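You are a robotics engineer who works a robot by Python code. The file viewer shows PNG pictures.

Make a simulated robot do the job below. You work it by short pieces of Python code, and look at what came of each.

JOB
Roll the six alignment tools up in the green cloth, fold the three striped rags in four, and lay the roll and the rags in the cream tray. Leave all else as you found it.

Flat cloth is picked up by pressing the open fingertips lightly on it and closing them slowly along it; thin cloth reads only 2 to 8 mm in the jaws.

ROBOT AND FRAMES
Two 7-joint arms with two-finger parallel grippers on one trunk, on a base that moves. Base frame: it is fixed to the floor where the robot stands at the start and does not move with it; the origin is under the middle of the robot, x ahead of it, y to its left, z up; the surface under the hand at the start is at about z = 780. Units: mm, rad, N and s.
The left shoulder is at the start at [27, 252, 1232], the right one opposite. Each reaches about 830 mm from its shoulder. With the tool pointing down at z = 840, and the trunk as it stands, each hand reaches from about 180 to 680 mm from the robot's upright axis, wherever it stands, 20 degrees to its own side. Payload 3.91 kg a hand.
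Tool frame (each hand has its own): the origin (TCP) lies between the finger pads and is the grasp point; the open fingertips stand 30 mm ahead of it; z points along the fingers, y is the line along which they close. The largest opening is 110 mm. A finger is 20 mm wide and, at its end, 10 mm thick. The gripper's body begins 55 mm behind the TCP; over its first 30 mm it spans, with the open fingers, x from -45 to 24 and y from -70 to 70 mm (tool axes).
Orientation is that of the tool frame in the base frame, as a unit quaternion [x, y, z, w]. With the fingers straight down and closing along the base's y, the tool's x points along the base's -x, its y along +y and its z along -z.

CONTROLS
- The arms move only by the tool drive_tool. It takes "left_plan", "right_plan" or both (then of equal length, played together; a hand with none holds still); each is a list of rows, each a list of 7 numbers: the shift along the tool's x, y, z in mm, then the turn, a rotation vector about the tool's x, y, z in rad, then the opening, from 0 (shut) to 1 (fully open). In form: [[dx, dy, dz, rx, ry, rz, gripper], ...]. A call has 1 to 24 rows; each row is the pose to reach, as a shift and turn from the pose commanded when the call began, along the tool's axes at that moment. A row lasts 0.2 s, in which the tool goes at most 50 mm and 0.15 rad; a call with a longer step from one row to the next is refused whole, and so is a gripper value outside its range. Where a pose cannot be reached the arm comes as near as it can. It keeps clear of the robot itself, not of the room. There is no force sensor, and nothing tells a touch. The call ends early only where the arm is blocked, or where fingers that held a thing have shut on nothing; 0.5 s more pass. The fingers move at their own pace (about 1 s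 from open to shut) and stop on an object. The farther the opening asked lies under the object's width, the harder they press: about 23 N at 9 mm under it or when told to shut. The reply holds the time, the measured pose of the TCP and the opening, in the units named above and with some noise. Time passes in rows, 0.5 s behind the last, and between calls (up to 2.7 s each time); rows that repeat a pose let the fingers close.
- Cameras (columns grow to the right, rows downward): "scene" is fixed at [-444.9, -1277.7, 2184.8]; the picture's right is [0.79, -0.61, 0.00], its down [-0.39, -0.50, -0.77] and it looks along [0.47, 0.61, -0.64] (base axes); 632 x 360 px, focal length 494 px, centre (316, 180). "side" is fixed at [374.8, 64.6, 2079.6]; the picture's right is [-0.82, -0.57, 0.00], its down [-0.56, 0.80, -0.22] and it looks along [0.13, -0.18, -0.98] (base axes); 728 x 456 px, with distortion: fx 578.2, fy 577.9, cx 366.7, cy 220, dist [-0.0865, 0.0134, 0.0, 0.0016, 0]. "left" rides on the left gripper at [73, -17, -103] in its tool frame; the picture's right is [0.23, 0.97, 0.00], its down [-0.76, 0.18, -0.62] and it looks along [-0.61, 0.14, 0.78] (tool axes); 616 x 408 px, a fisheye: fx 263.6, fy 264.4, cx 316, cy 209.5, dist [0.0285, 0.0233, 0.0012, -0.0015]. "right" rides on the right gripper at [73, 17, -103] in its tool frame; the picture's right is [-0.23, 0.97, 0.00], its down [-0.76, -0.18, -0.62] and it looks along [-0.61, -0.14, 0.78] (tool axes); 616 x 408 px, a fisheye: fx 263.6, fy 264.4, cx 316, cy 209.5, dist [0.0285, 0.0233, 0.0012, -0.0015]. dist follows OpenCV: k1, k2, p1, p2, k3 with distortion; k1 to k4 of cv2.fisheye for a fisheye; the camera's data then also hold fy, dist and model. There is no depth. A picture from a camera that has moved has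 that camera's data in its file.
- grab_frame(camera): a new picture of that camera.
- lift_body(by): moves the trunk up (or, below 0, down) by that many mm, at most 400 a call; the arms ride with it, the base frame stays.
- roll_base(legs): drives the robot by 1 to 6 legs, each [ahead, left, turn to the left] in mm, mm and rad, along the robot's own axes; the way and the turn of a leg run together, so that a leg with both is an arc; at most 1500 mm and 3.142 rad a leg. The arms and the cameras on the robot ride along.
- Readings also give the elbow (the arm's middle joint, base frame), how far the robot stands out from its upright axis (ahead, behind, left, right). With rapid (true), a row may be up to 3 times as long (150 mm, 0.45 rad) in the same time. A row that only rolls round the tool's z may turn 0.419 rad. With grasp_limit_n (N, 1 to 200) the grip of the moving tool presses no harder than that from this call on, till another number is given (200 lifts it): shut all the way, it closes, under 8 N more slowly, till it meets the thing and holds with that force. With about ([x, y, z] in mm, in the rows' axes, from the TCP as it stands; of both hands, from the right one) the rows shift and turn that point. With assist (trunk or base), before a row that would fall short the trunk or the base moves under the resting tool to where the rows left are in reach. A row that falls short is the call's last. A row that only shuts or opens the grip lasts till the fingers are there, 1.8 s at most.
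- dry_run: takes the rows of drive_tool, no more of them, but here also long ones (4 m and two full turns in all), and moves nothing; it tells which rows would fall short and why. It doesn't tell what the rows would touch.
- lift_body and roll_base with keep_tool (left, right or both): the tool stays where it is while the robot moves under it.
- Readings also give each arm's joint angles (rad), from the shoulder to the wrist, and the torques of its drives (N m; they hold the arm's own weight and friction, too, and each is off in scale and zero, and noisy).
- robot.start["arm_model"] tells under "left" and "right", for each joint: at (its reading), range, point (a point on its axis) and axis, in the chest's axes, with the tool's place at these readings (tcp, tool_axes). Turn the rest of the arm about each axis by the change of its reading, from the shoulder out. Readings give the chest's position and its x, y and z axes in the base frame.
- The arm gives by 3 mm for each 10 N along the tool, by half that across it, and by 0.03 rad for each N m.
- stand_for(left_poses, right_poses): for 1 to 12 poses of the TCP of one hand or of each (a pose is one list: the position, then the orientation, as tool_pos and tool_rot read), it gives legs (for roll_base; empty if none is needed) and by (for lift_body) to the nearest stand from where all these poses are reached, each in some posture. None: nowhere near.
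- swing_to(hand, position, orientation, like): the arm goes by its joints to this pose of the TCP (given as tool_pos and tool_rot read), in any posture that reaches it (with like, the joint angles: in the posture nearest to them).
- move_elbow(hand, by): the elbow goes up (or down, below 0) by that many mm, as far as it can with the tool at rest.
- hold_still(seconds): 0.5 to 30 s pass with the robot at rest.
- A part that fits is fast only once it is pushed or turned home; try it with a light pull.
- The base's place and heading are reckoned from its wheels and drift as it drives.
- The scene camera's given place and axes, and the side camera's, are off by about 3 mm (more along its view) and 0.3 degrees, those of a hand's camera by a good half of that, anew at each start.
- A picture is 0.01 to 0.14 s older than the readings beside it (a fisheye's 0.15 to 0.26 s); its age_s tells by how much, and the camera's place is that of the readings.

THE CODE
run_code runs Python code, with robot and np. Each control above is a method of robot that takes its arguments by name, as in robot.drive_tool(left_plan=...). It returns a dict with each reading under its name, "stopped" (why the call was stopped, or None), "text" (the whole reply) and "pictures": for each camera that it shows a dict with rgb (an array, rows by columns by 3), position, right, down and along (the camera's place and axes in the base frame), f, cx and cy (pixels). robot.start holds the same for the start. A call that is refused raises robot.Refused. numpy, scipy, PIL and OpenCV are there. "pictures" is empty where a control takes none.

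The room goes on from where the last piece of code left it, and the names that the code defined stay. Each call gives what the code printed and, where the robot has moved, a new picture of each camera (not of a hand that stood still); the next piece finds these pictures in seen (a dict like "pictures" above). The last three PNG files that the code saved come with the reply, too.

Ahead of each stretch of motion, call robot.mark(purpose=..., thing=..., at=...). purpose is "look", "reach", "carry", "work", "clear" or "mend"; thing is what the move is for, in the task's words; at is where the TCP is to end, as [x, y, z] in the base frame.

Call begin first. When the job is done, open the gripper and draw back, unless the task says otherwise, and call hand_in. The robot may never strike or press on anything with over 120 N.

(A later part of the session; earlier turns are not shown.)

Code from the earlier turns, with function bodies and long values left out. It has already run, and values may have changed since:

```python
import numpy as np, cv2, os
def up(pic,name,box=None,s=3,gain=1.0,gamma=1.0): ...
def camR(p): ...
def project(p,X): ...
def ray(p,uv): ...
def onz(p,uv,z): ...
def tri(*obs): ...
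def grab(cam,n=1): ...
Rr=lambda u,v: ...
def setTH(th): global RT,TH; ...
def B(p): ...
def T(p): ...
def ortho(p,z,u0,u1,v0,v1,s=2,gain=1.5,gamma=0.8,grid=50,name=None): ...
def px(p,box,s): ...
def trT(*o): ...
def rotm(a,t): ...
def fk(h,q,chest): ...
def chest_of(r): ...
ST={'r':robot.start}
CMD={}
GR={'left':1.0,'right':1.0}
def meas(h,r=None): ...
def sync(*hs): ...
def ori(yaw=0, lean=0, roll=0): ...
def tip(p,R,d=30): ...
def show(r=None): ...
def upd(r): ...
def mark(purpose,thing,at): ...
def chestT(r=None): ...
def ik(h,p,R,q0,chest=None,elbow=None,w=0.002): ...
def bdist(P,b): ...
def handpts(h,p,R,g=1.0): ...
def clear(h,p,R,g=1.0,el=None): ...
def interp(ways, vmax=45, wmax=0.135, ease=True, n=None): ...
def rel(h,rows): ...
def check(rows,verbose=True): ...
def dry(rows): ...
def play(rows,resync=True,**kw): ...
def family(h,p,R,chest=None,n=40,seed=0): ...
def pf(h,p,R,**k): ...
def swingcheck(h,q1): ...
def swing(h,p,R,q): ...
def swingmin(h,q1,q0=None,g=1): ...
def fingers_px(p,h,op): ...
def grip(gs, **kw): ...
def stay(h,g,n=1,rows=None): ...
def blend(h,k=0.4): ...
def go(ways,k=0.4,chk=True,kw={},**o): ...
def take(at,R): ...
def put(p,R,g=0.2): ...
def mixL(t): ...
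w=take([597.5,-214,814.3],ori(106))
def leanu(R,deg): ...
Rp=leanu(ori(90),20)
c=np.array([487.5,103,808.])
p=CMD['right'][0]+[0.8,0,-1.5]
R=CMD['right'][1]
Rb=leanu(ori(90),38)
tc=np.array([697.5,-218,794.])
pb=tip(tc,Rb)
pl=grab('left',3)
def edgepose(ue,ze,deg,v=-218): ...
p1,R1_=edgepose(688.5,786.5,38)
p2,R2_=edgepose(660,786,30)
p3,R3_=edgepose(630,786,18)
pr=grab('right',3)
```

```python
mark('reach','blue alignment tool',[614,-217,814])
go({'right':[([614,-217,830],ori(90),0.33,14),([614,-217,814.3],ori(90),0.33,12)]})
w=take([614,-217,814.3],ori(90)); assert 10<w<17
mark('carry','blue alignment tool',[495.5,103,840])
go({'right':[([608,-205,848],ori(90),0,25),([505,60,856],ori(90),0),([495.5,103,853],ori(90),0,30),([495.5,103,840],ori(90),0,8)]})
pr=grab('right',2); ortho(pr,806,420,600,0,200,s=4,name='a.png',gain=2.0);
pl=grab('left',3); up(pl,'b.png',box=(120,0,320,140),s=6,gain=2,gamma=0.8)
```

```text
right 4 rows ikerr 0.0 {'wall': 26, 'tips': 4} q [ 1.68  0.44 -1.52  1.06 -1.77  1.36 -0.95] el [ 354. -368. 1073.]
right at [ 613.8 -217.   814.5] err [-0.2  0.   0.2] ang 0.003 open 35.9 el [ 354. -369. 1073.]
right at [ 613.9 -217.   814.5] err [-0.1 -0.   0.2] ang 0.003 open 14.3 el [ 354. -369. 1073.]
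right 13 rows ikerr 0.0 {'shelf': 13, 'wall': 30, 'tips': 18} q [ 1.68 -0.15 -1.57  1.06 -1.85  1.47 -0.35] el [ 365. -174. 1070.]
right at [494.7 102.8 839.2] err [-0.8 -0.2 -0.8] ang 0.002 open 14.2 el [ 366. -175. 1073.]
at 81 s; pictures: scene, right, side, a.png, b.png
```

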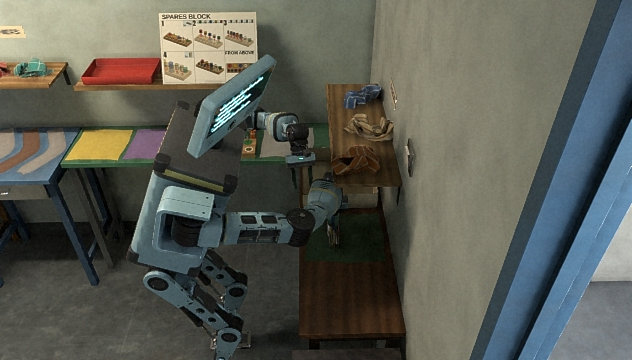

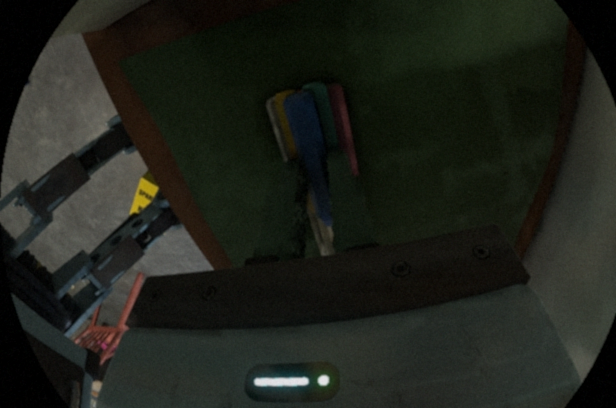

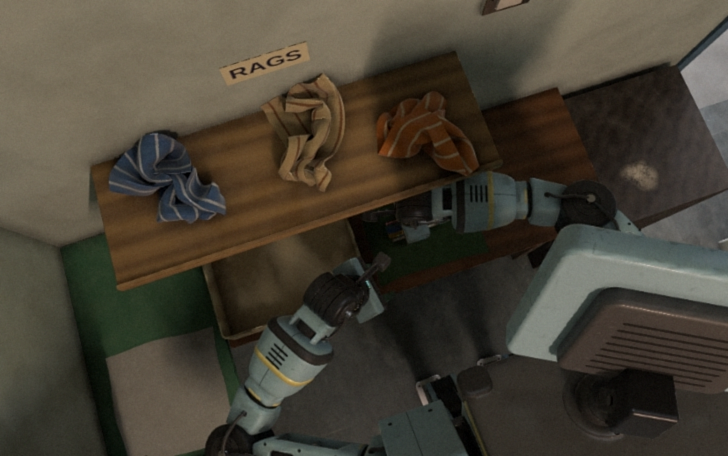

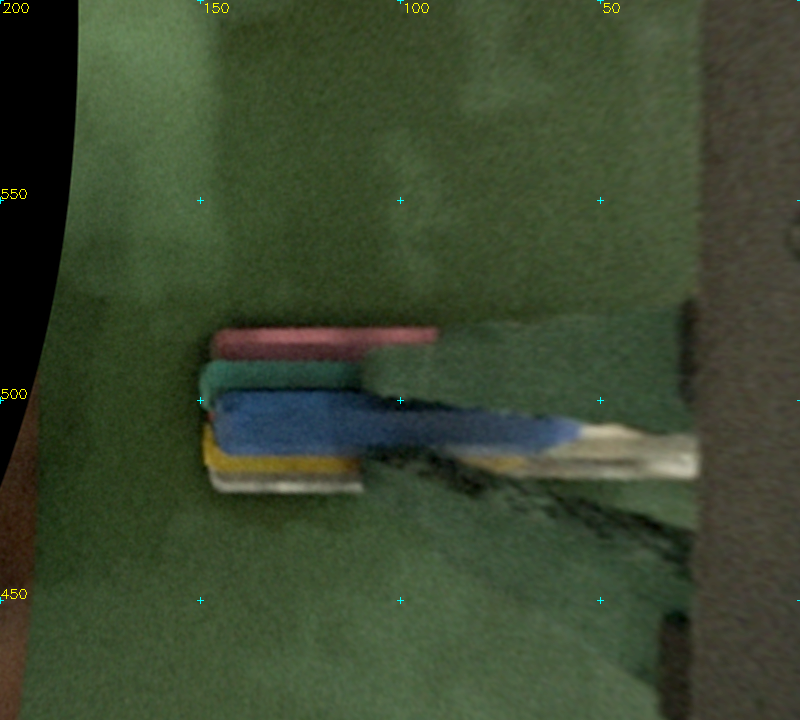

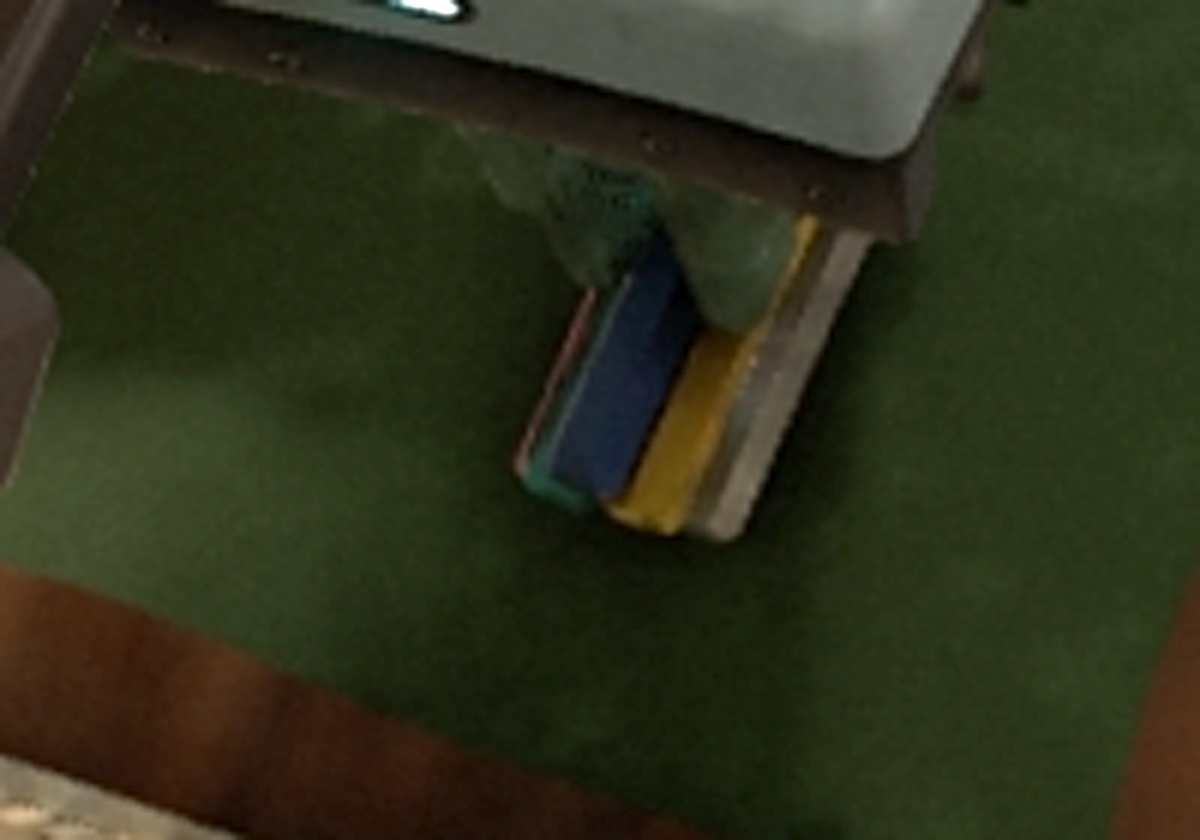

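```python
p=CMD['right'][0]+[0.8,0,-1.8];R=CMD['right'][1]
play({'right':[(p,R,0),(p,R,0.18)]},resync=False)
def corner(pt,R):
    # TCP so that the lowest edge of the fingertips is at pt
    return np.array(pt,float)-30*R[:,2]-9*R[:,0]*(-np.sign(R[2,0]) if abs(R[2,0])>0.05 else 0)
Rg=ori(0,35)
pR=corner([398,-28,805],Rg); pL=corner([398,170,805],Rg); print(pR,pL)
mark('reach','green cloth',pR)
rows=interp({'right':[(p+[0,-5,20],R,0.18,15),([430,-15,865],ori(25,22),0.4),(pR,Rg,0.4)],
             'left':[([374,213,942],ori(-76,30),0.45),([375,185,890],ori(-18,33),0.4),(pL,Rg,0.4)]})
check(rows); dry(rows);
```

```text
right at [495.7 102.9 837.2] err [-0.2  0.  -0.7] ang 0.002 open 20.2 el [ 366. -174. 1072.]
[388.16507531 -28.         834.73674926] [388.16507531 170.         834.73674926]
right 16 rows ikerr 0.0 {'shelf': 8, 'tips': 24} q [ 1.35  0.33 -1.6   2.13 -2.82  1.78  1.66] el [ 315. -334.  973.]
left 16 rows ikerr 11.3 {'trayR': 10, 'trayF': 10, 'lshelf': 51, 'tips': 24} q [ 1.36  0.83 -1.61  2.38 -2.84  1.54  1.6 ] el [ 257.  476. 1020.]
left hand would fall short: row 9, 10, 11, 12 (row 9: joint 4 at its end (1 is at the shoulder); short by 3.0 mm and 0.052 rad; another posture of the arm reaches the last pose; with assist the robot looks for a place from which the rows are in reach)
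at 82 s; pictures: scene, right, side
```

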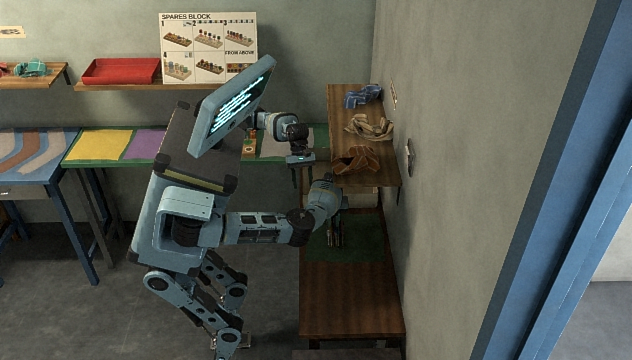

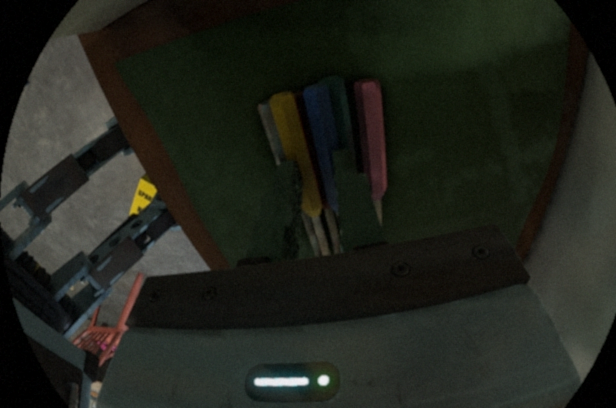

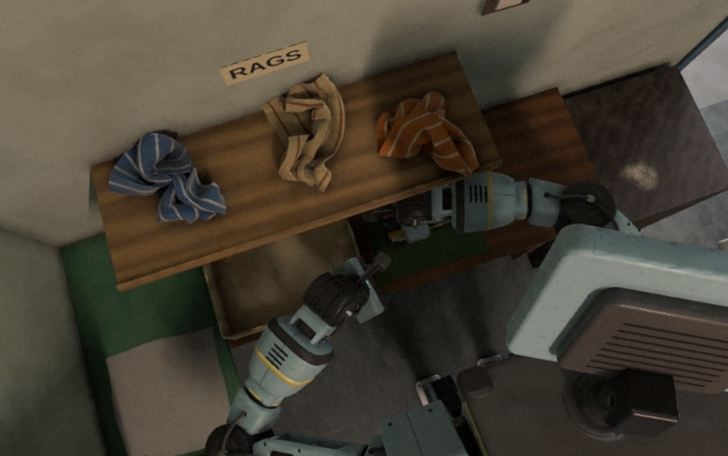

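```python
pr=grab('right',4); ortho(pr,792,420,600,0,200,s=5,name='a.png',gain=2.4);
pl=grab('left',3); up(pl,'b.png',box=(120,0,320,140),s=6,gain=2,gamma=0.8)
up(grab('scene',4),'c.png',box=(300,200,390,270),s=10,gain=1.6,gamma=0.8)
```

```text
at 82 s; pictures: a.png, b.png, c.png
```

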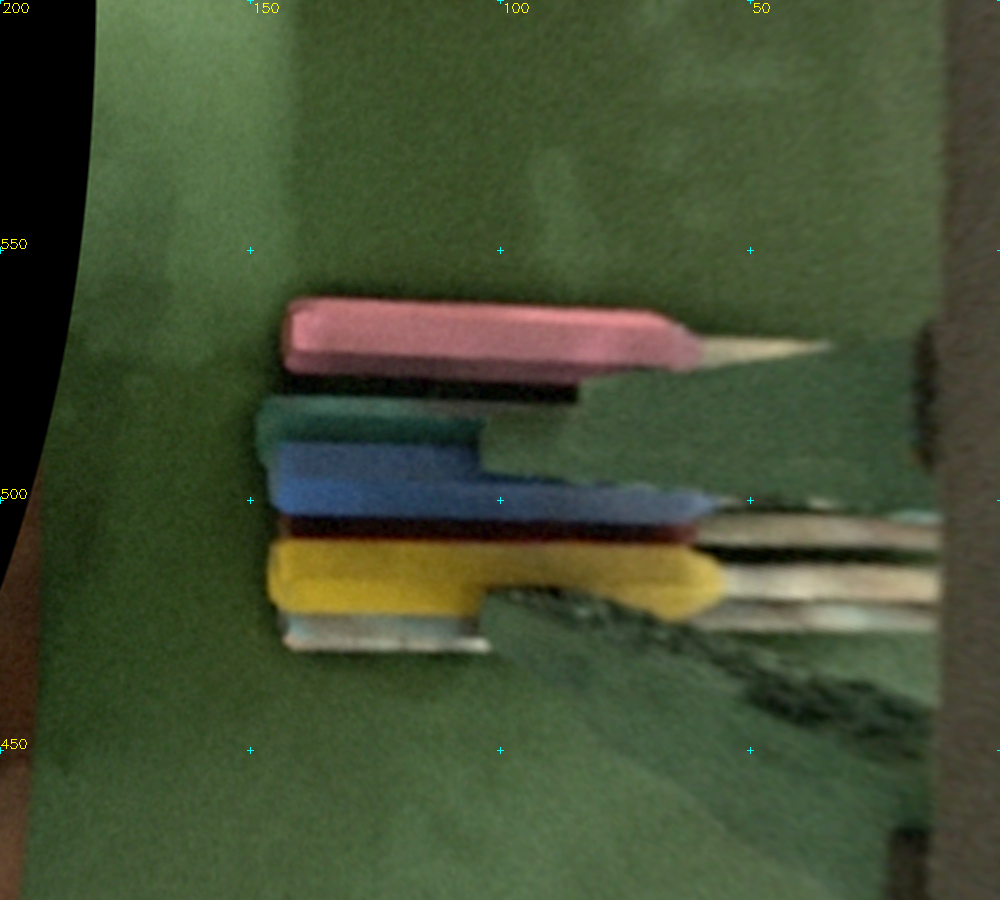

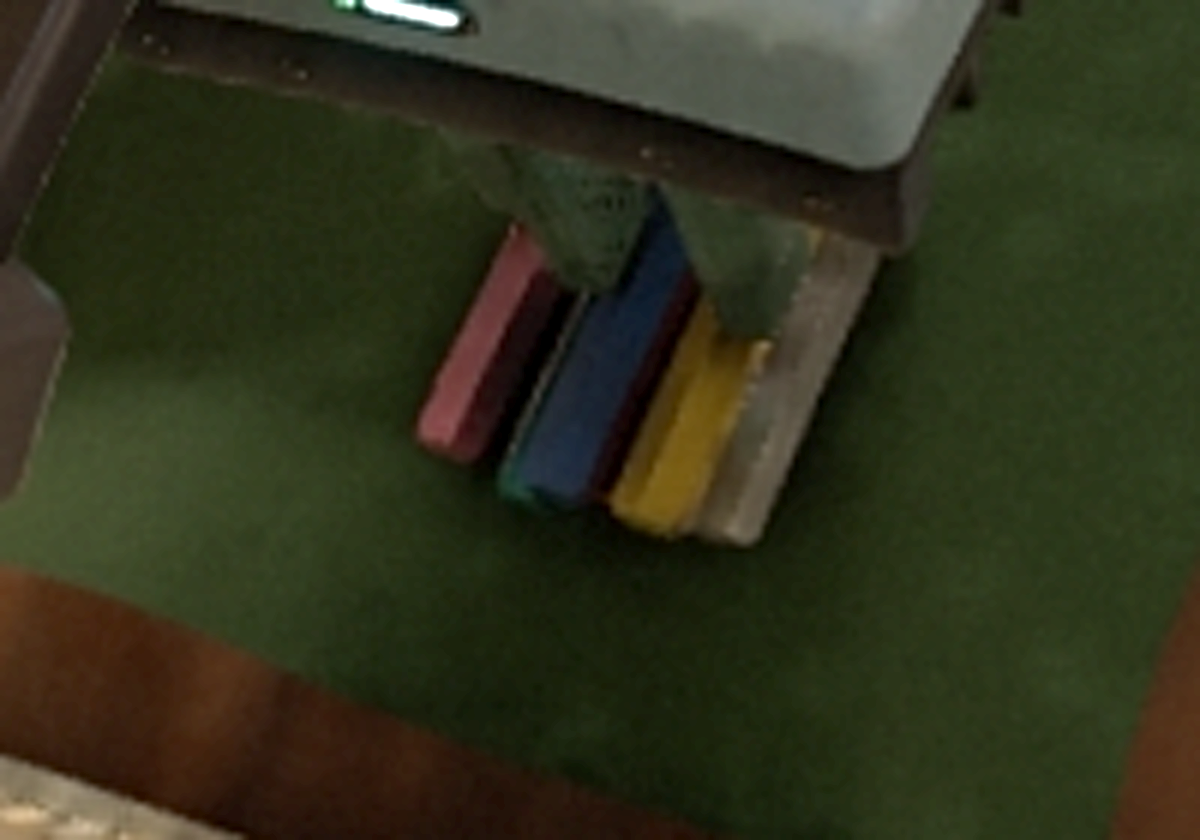

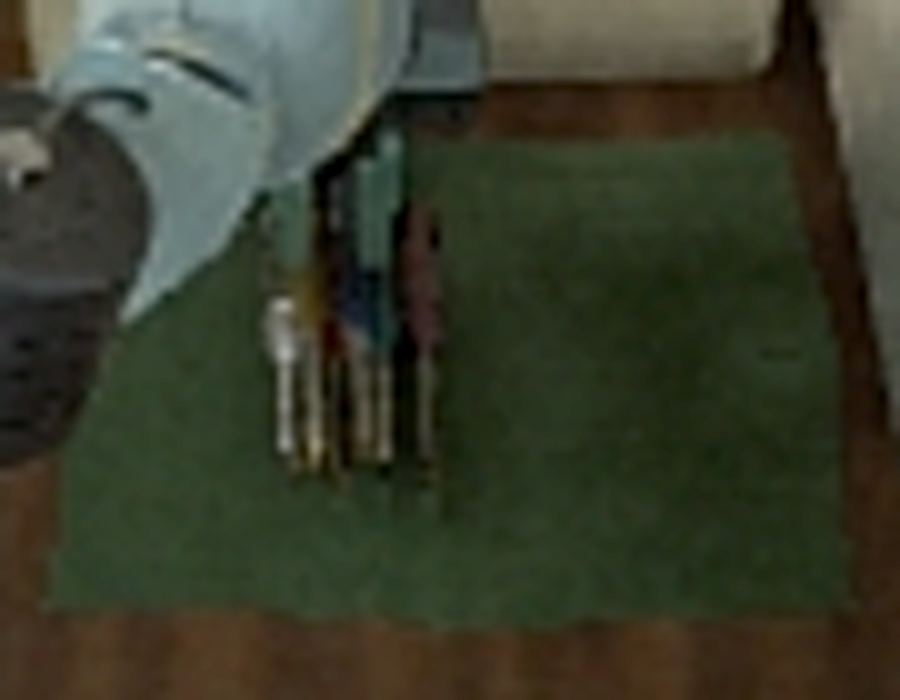

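```python
p=CMD['right'][0];R=CMD['right'][1]
Rg=ori(0,30)
pR=corner([398,-28,805],Rg); pL=corner([398,168,805],Rg)
mark('reach','green cloth',pR)
rows=interp({'right':[(p+[-3,-3,12],R,0.18,12),([430,-15,858],ori(25,18),0.4),(pR,Rg,0.4)],
             'left':[([376,213,940],ori(-76,28),0.45),([385,175,880],ori(-20,22),0.4),(pL,Rg,0.4)]})
check(rows); r=dry(rows)
if 'every row' in r['text']:
    play(rows,resync=False); blend('left'); blend('right')
    pr=grab('right',3); pl=grab('left',3)
    ortho(pr,782,340,560,-100,240,s=4,name='a.png',gain=1.8);ortho(pl,782,340,560,-100,240,s=4,name='b.png',gain=1.8);
```

```text
right 16 rows ikerr 0.0 {'shelf': 16, 'tips': 24} q [ 1.39  0.34 -1.58  2.11 -2.69  1.75  1.66] el [ 322. -335.  983.]
left 16 rows ikerr 0.0 {'trayR': 15, 'trayF': 15, 'lshelf': 53, 'tips': 24} q [ 0.89  0.72 -1.04  2.35 -2.84  1.68  1.2 ] el [193. 452. 936.]
every row is in reach
right at [390.6 -28.7 835.8] err [-0.2 -0.7  0.3] ang 0.004 open 43.5 el [ 337. -334. 1006.]
left at [391.1 168.5 836. ] err [0.3 0.5 0.5] ang 0.008 open 45.1 el [187. 449. 930.]
at 86 s; pictures: scene, right, left, side, a.png, b.png
```

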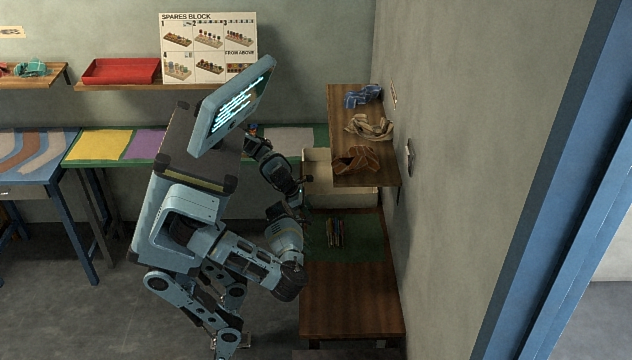

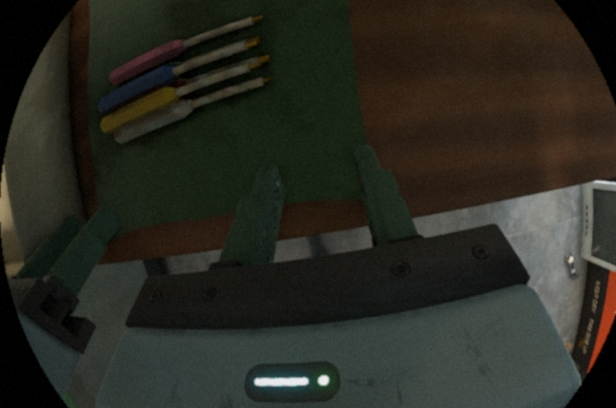

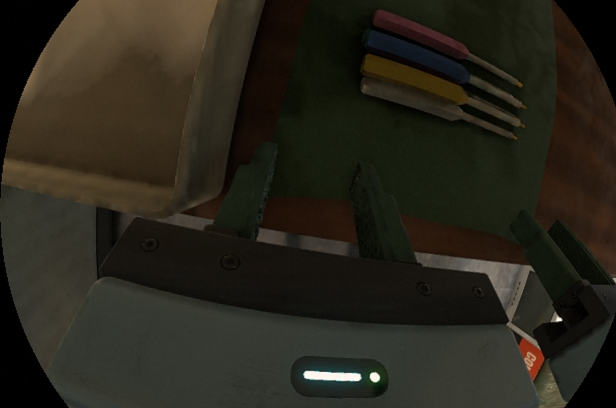

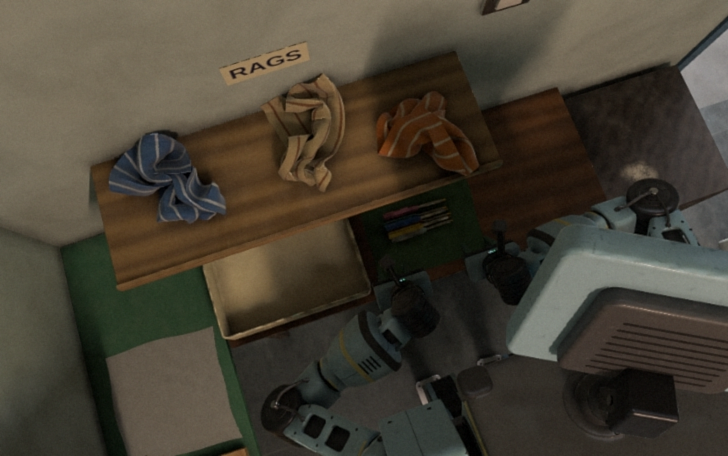

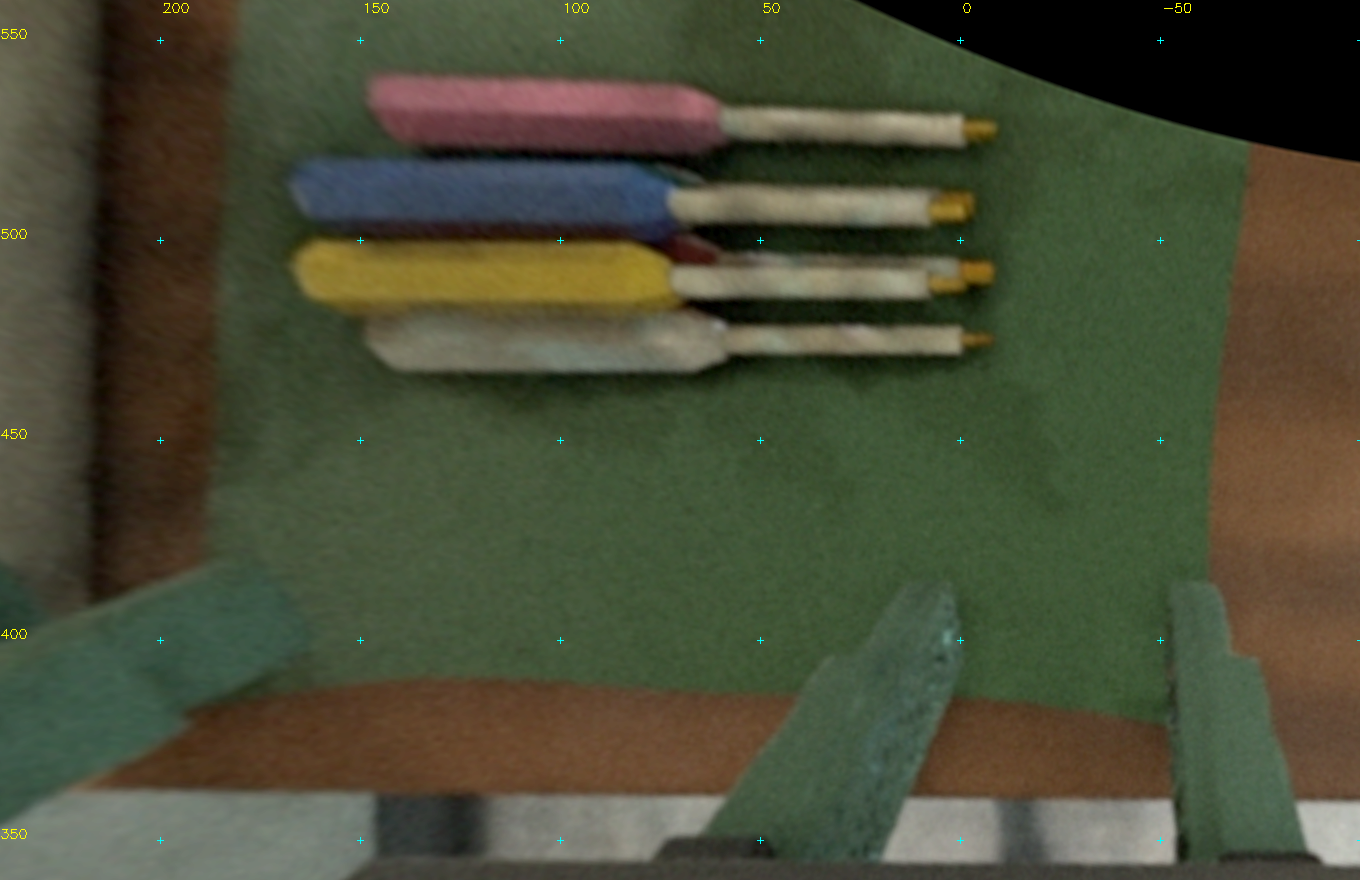

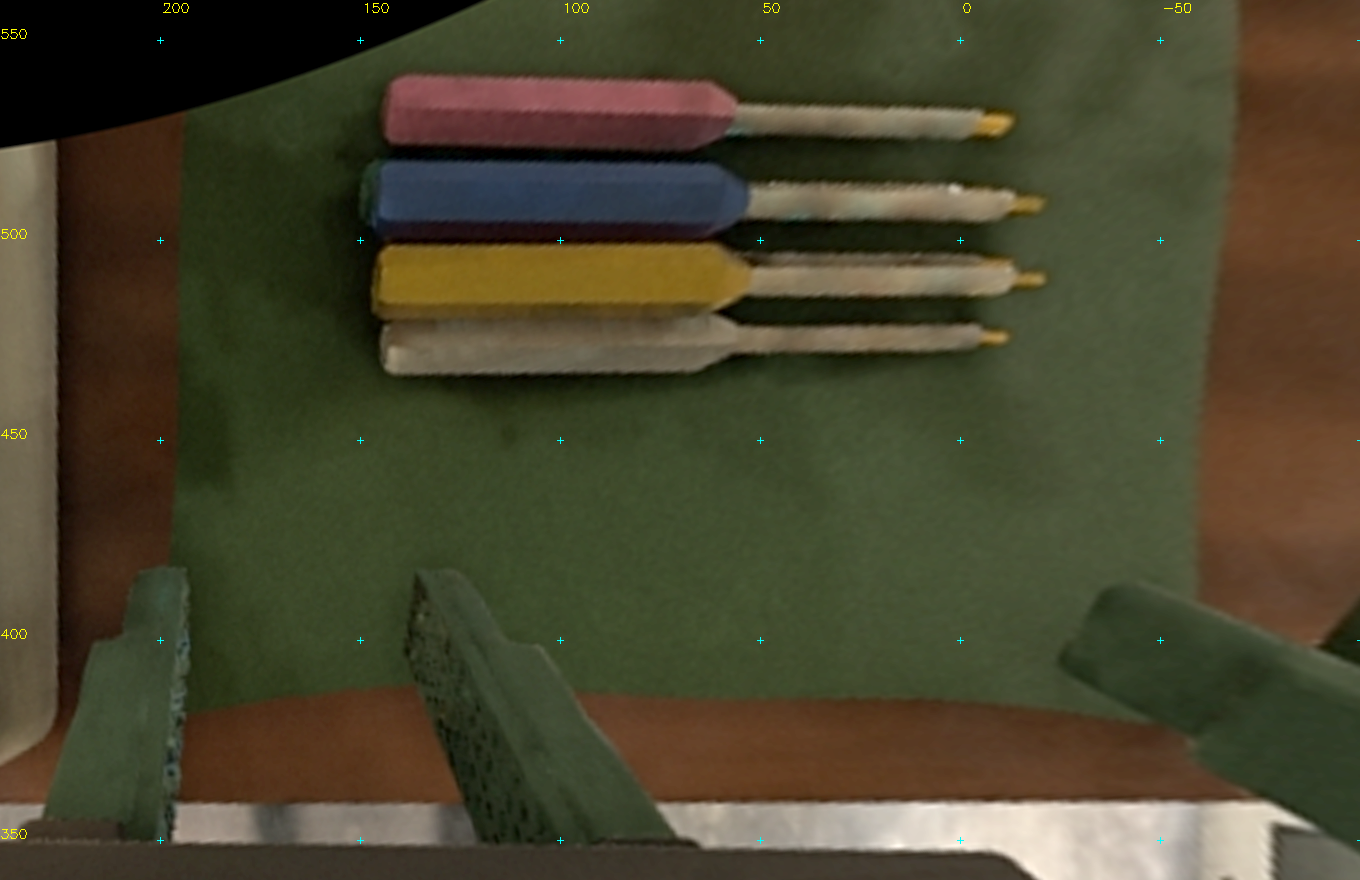

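```python
def tq(h): return np.array(ST['r'][h+'_joint torques'])
def force(h,t0):
    q=np.array(ST['r'][h+'_joint angles']); p,R,pts,ax=fk(h,q,chestT()); J=np.cross(ax,(p+30*R[:,2])-pts)/1000
    return np.linalg.lstsq(J,-(tq(h)-t0),rcond=None)[0].round(1)
t0={h:tq(h) for h in CMD}
pR=corner([393,-27,780],Rg); pL=corner([394,165,780],Rg)
mark('reach','green cloth',pR)
go({'right':[(pR+[0,0,8],Rg,0.4,12),(pR,Rg,0.4,4)],'left':[(pL+[0,0,8],Rg,0.4,12),(pL,Rg,0.4,4)]},k=0)
print({h:force(h,t0[h]) for h in CMD})
```

```text
right 5 rows ikerr 0.0 {'tips': 0} q [ 1.44  0.33 -1.7   2.07 -2.69  1.67  1.75] el [ 330. -333.  994.]
left 5 rows ikerr 0.0 {'trayR': 13, 'trayF': 13, 'tips': 0} q [ 1.04  0.78 -1.29  2.31 -2.84  1.57  1.36] el [216. 464. 963.]
right at [385.6 -26.7 811.2] err [-0.2  0.3  0.7] ang 0.005 open 43.5 el [ 339. -329. 1009.]
left at [386.9 165.4 810.7] err [0.1 0.4 0.2] ang 0.004 open 45.1 el [206. 460. 952.]
{'left': array([-1.5,  0.7,  0.5]), 'right': array([-1.4,  1.7,  2.6])}
at 87 s; pictures: scene, right, left, side
```

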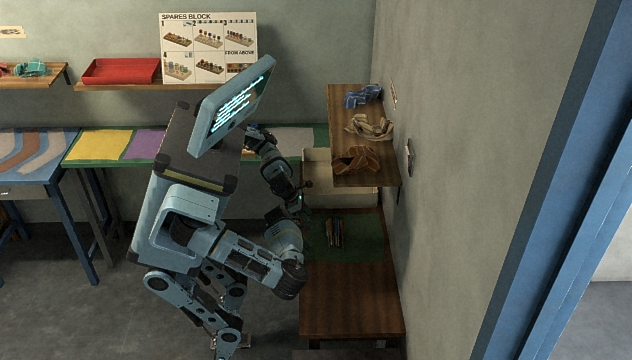

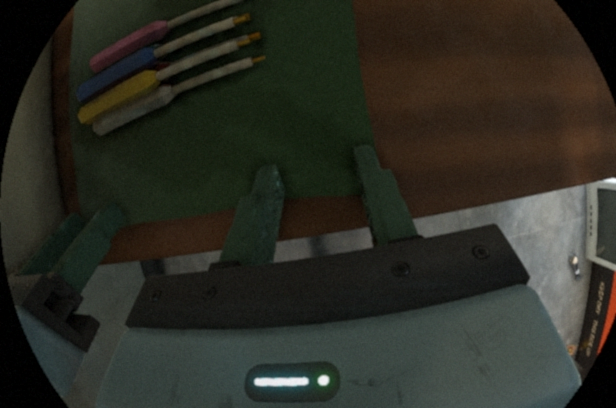

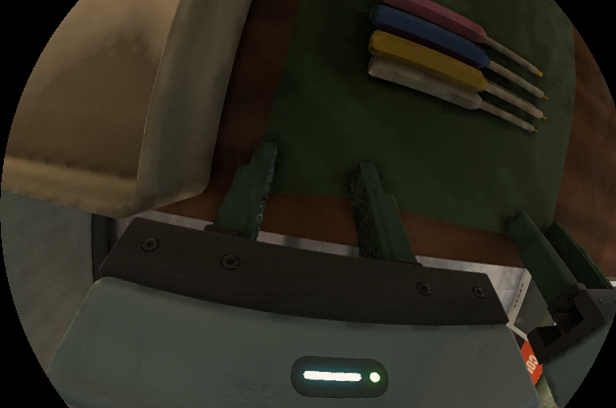

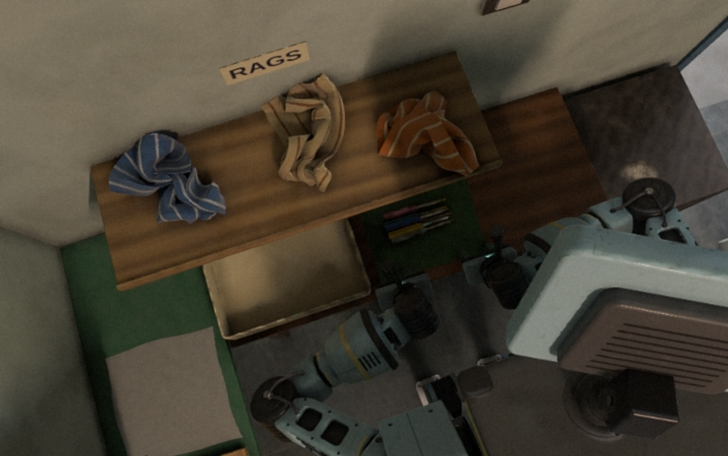

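```python
def nudge(d,n=1,**kw):
    rows={h:[(CMD[h][0]+np.array(v,float)*(i+1)/n,CMD[h][1],GR[h]) for i in range(n)] for h,v in d.items()}
    r=play(rows,resync=False,**kw); print({h:force(h,t0[h]) for h in d}); return r
nudge({'right':[0,0,-2.5],'left':[0,0,-3.5]})
```

```text
right at [385.4 -26.6 811. ] err [-0.3  0.4  3. ] ang 0.008 open 43.5 el [ 339. -329. 1009.]
left at [387.1 164.4 809.8] err [ 0.3 -0.6  2.8] ang 0.005 open 43.7 el [210. 462. 956.]
{'right': array([-0.1,  0.5,  5.6]), 'left': array([-1.7,  0.5,  6. ])}
at 88 s; pictures: scene, side
```

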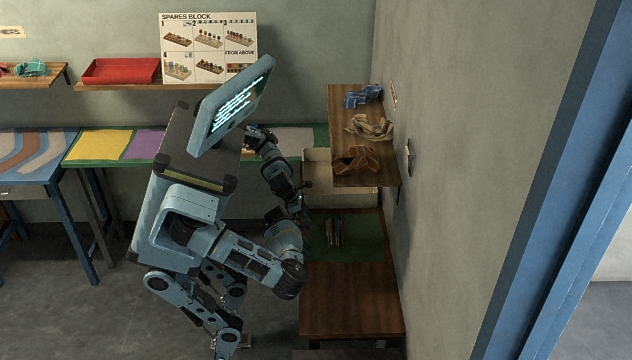

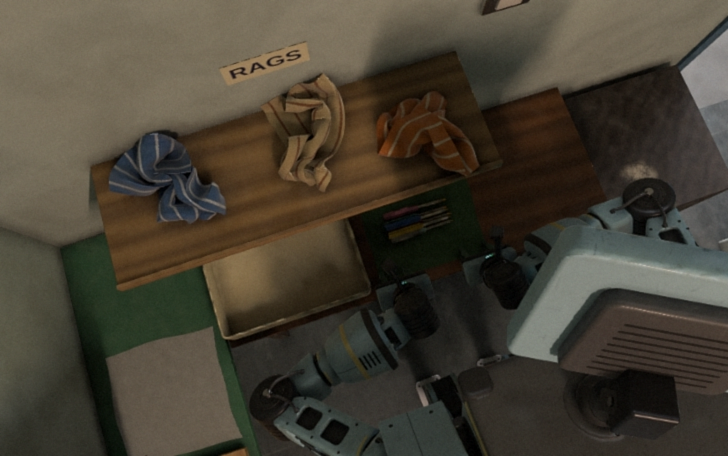

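```python
def pinch_rows(d,n=8):
    return {h:[(CMD[h][0]+np.array(v,float)*min(1,(i+1)/n),CMD[h][1],GR[h]*max(0,1-(i+1)/n)) for i in range(n+1)] for h,v in d.items()}
rows=pinch_rows({'right':[0,17,0.5],'left':[0,-17,0.5]})
r=dry(rows)
if 'every row' in r['text']:
    mark('work','green cloth',rows['right'][-1][0])
    play(rows,resync=False,grasp_limit_n=200)
    pr=grab('right',3); pl=grab('left',3)
    up(pr,'a.png',box=(100,0,500,280),s=3,gain=2,gamma=0.8);up(pl,'b.png',box=(150,0,600,280),s=3,gain=2,gamma=0.8)
```

```text
every row is in reach
right at [386.1  -9.9 811. ] err [0.3 0.1 2.5] ang 0.004 open 7.3 el [ 341. -312. 1006.]
left at [386.7 148.3 809.9] err [-0.1  0.3  2.4] ang 0.008 open 2.1 el [224. 447. 955.]
at 90 s; pictures: scene, right, left, side, a.png, b.png
```

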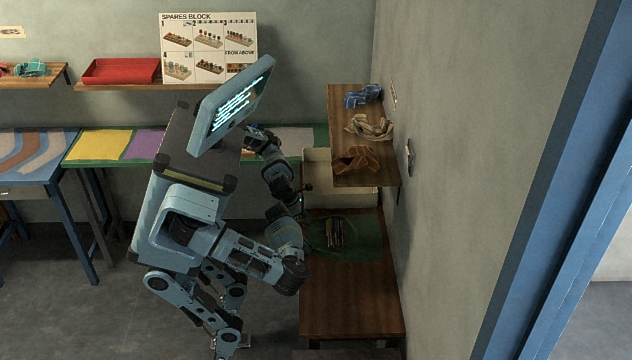

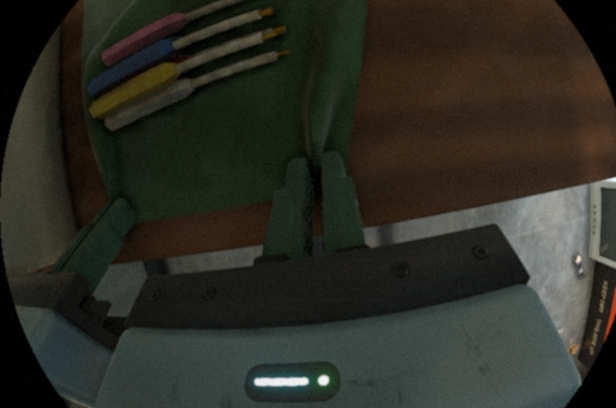

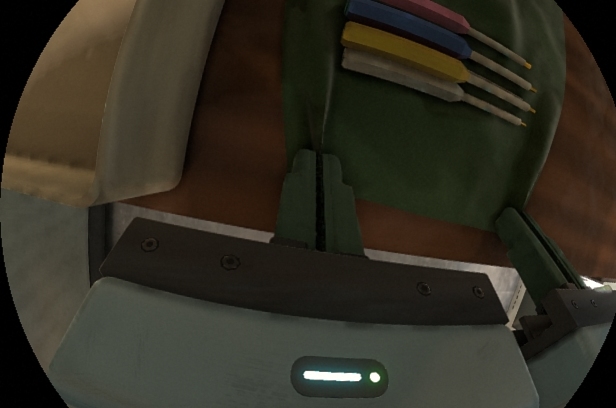

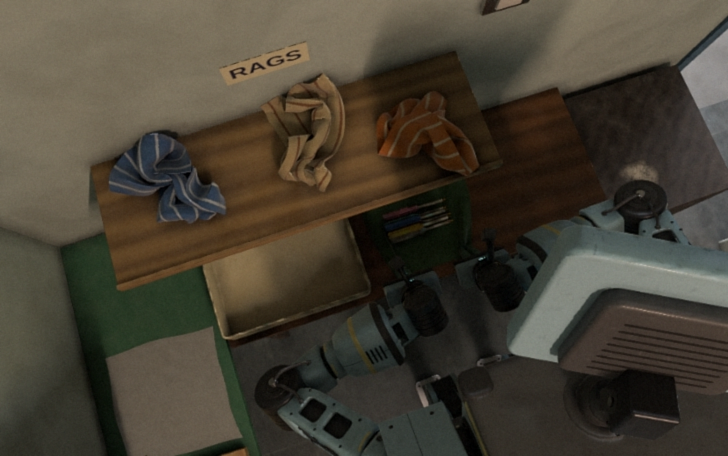

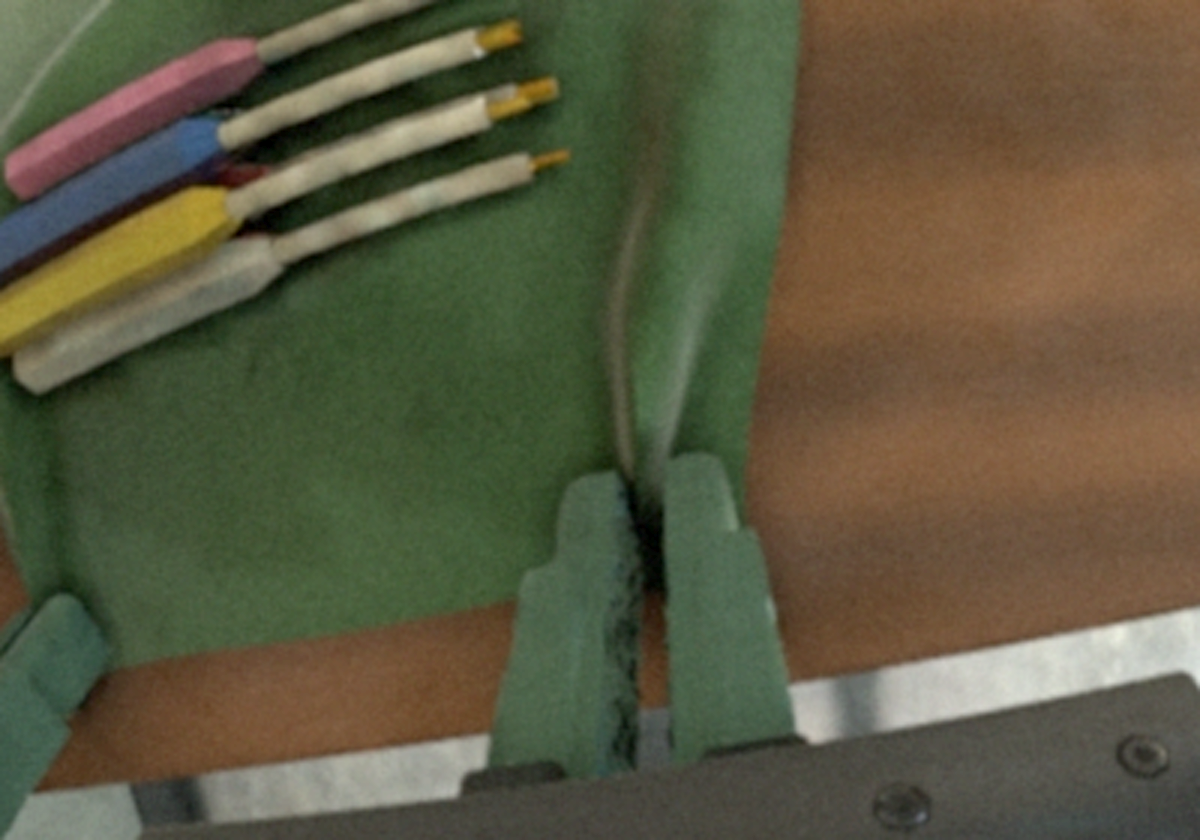

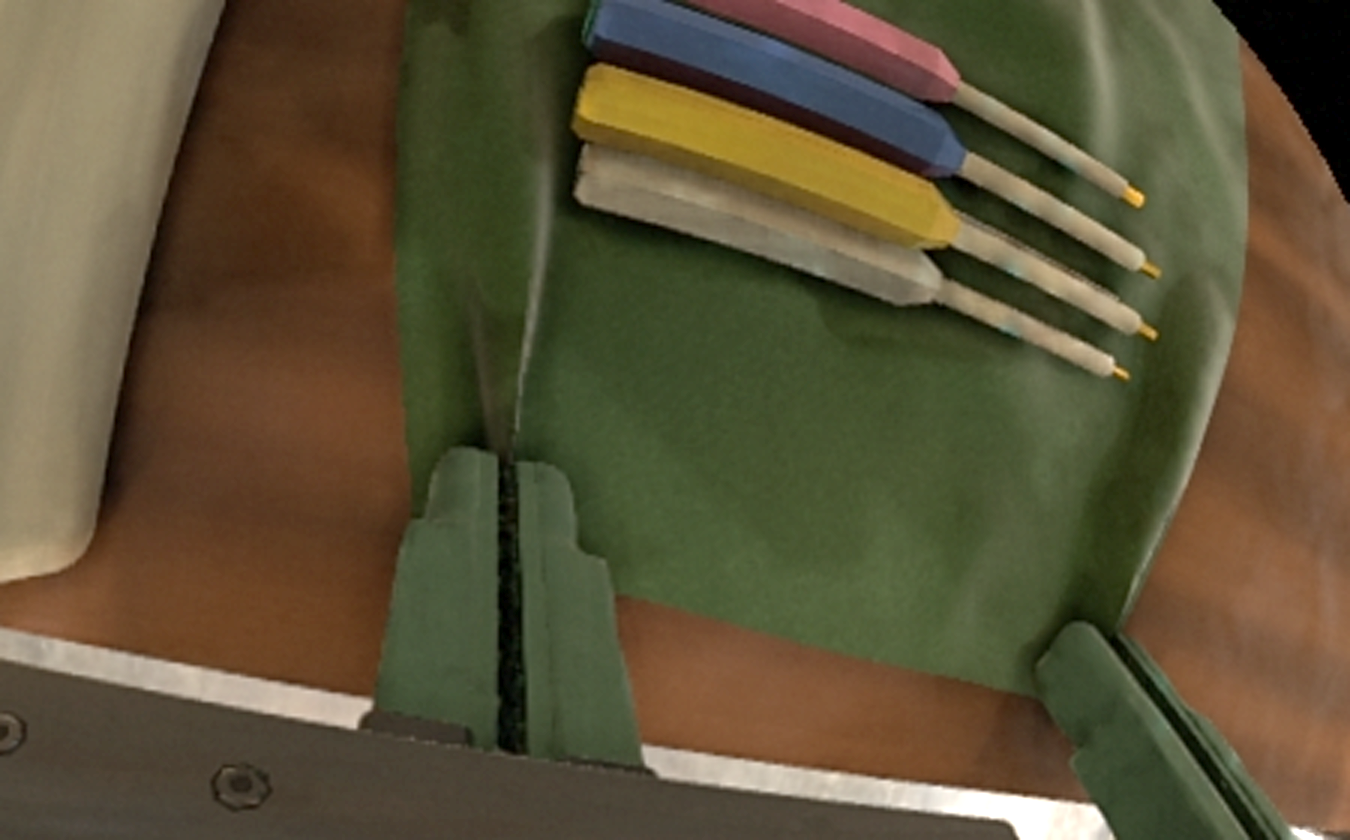

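```python
def heel(pt,R): return np.array(pt,float)-30*R[:,2]+9*R[:,0]      # TCP from the -x corner of the fingertips
def both(u,z,lean,vl,vr,g=0,sp=22):
    R=ori(0,lean); return (heel([u,vl,z],R),R,g,sp),(heel([u,vr,z],R),R,g,sp)
def two(ws): return {'left':[w[0] for w in ws],'right':[w[1] for w in ws]}
mark('work','green cloth',both(505,826,-8,148,-10)[1][0])
go(two([both(402,802,27,148,-10),both(430,830,17,148,-10),both(470,840,4,148,-10),both(505,826,-8,148,-10)]))
pr=grab('right',3); pl=grab('left',3)
up(pr,'a.png',box=(0,0,500,280),s=3,gain=2,gamma=0.8);up(pl,'b.png',box=(116,0,616,280),s=3,gain=2,gamma=0.8)
up(grab('scene',4),'c.png',box=(290,180,400,280),s=9,gain=1.6,gamma=0.8)
```

```text
left 9 rows ikerr 0.0 {'shelf': 1, 'trayR': 19, 'trayF': 19, 'tips': 7} q [ 1.4   0.42 -1.05  1.47 -2.02  1.83  0.89] el [ 327.  364. 1006.]
right 9 rows ikerr 0.0 {'shelf': 1, 'tips': 7} q [ 1.62  0.12 -1.38  1.21 -1.84  1.64  1.06] el [ 368. -263. 1053.]
Traceback (most recent call last):
  File "code42", line 7, in <module>
    go(two([both(402,802,27,148,-10),both(430,830,17,148,-10),both(470,840,4,148,-10),both(505,826,-8,148,-10)]))
    ~~^^^^^^^^^^^^^^^^^^^^^^^^^^^^^^^^^^^^^^^^^^^^^^^^^^^^^^^^^^^^^^^^^^^^^^^^^^^^^^^^^^^^^^^^^^^^^^^^^^^^^^^^^^^
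  File "code23", line 9, in go
    if bad: raise RuntimeError('too near: %s'%bad)
            ^^^^^^^^^^^^^^^^^^^^^^^^^^^^^^^^^^^^^^
RuntimeError: too near: {('left', 'shelf'): 1, ('right', 'shelf'): 1}
at 90 s; pictures: none, as the robot has not moved
```

```python
mark('work','green cloth',both(508,821,0,148,-10)[1][0])
go(two([both(402,802,28,148,-10),both(430,828,23,148,-10),both(470,834,15,148,-10),both(508,821,0,148,-10)]))
pr=grab('right',3); pl=grab('left',3)
up(pr,'a.png',box=(0,0,500,280),s=3,gain=2,gamma=0.8);up(pl,'b.png',box=(116,0,616,280),s=3,gain=2,gamma=0.8)
up(grab('scene',4),'c.png',box=(290,180,400,280),s=9,gain=1.6,gamma=0.8)
```

```text
left 9 rows ikerr 0.0 {'shelf': 15, 'trayR': 20, 'trayF': 20, 'tips': 7} q [ 1.37  0.47 -1.06  1.6  -2.12  1.75  0.94] el [ 316.  379. 1001.]
right 9 rows ikerr 0.0 {'shelf': 15, 'tips': 7} q [ 1.61  0.17 -1.42  1.35 -1.95  1.57  1.15] el [ 366. -279. 1051.]
left at [517.2 147.7 851.5] err [ 0.2 -0.3  0.5] ang 0.005 open 2.1 el [ 317.  378. 1000.]
right at [517.3  -9.9 850.8] err [ 0.3  0.1 -0.2] ang 0.004 open 7.3 el [ 366. -279. 1052.]
at 92 s; pictures: scene, right, left, side, a.png, b.png, c.png
```

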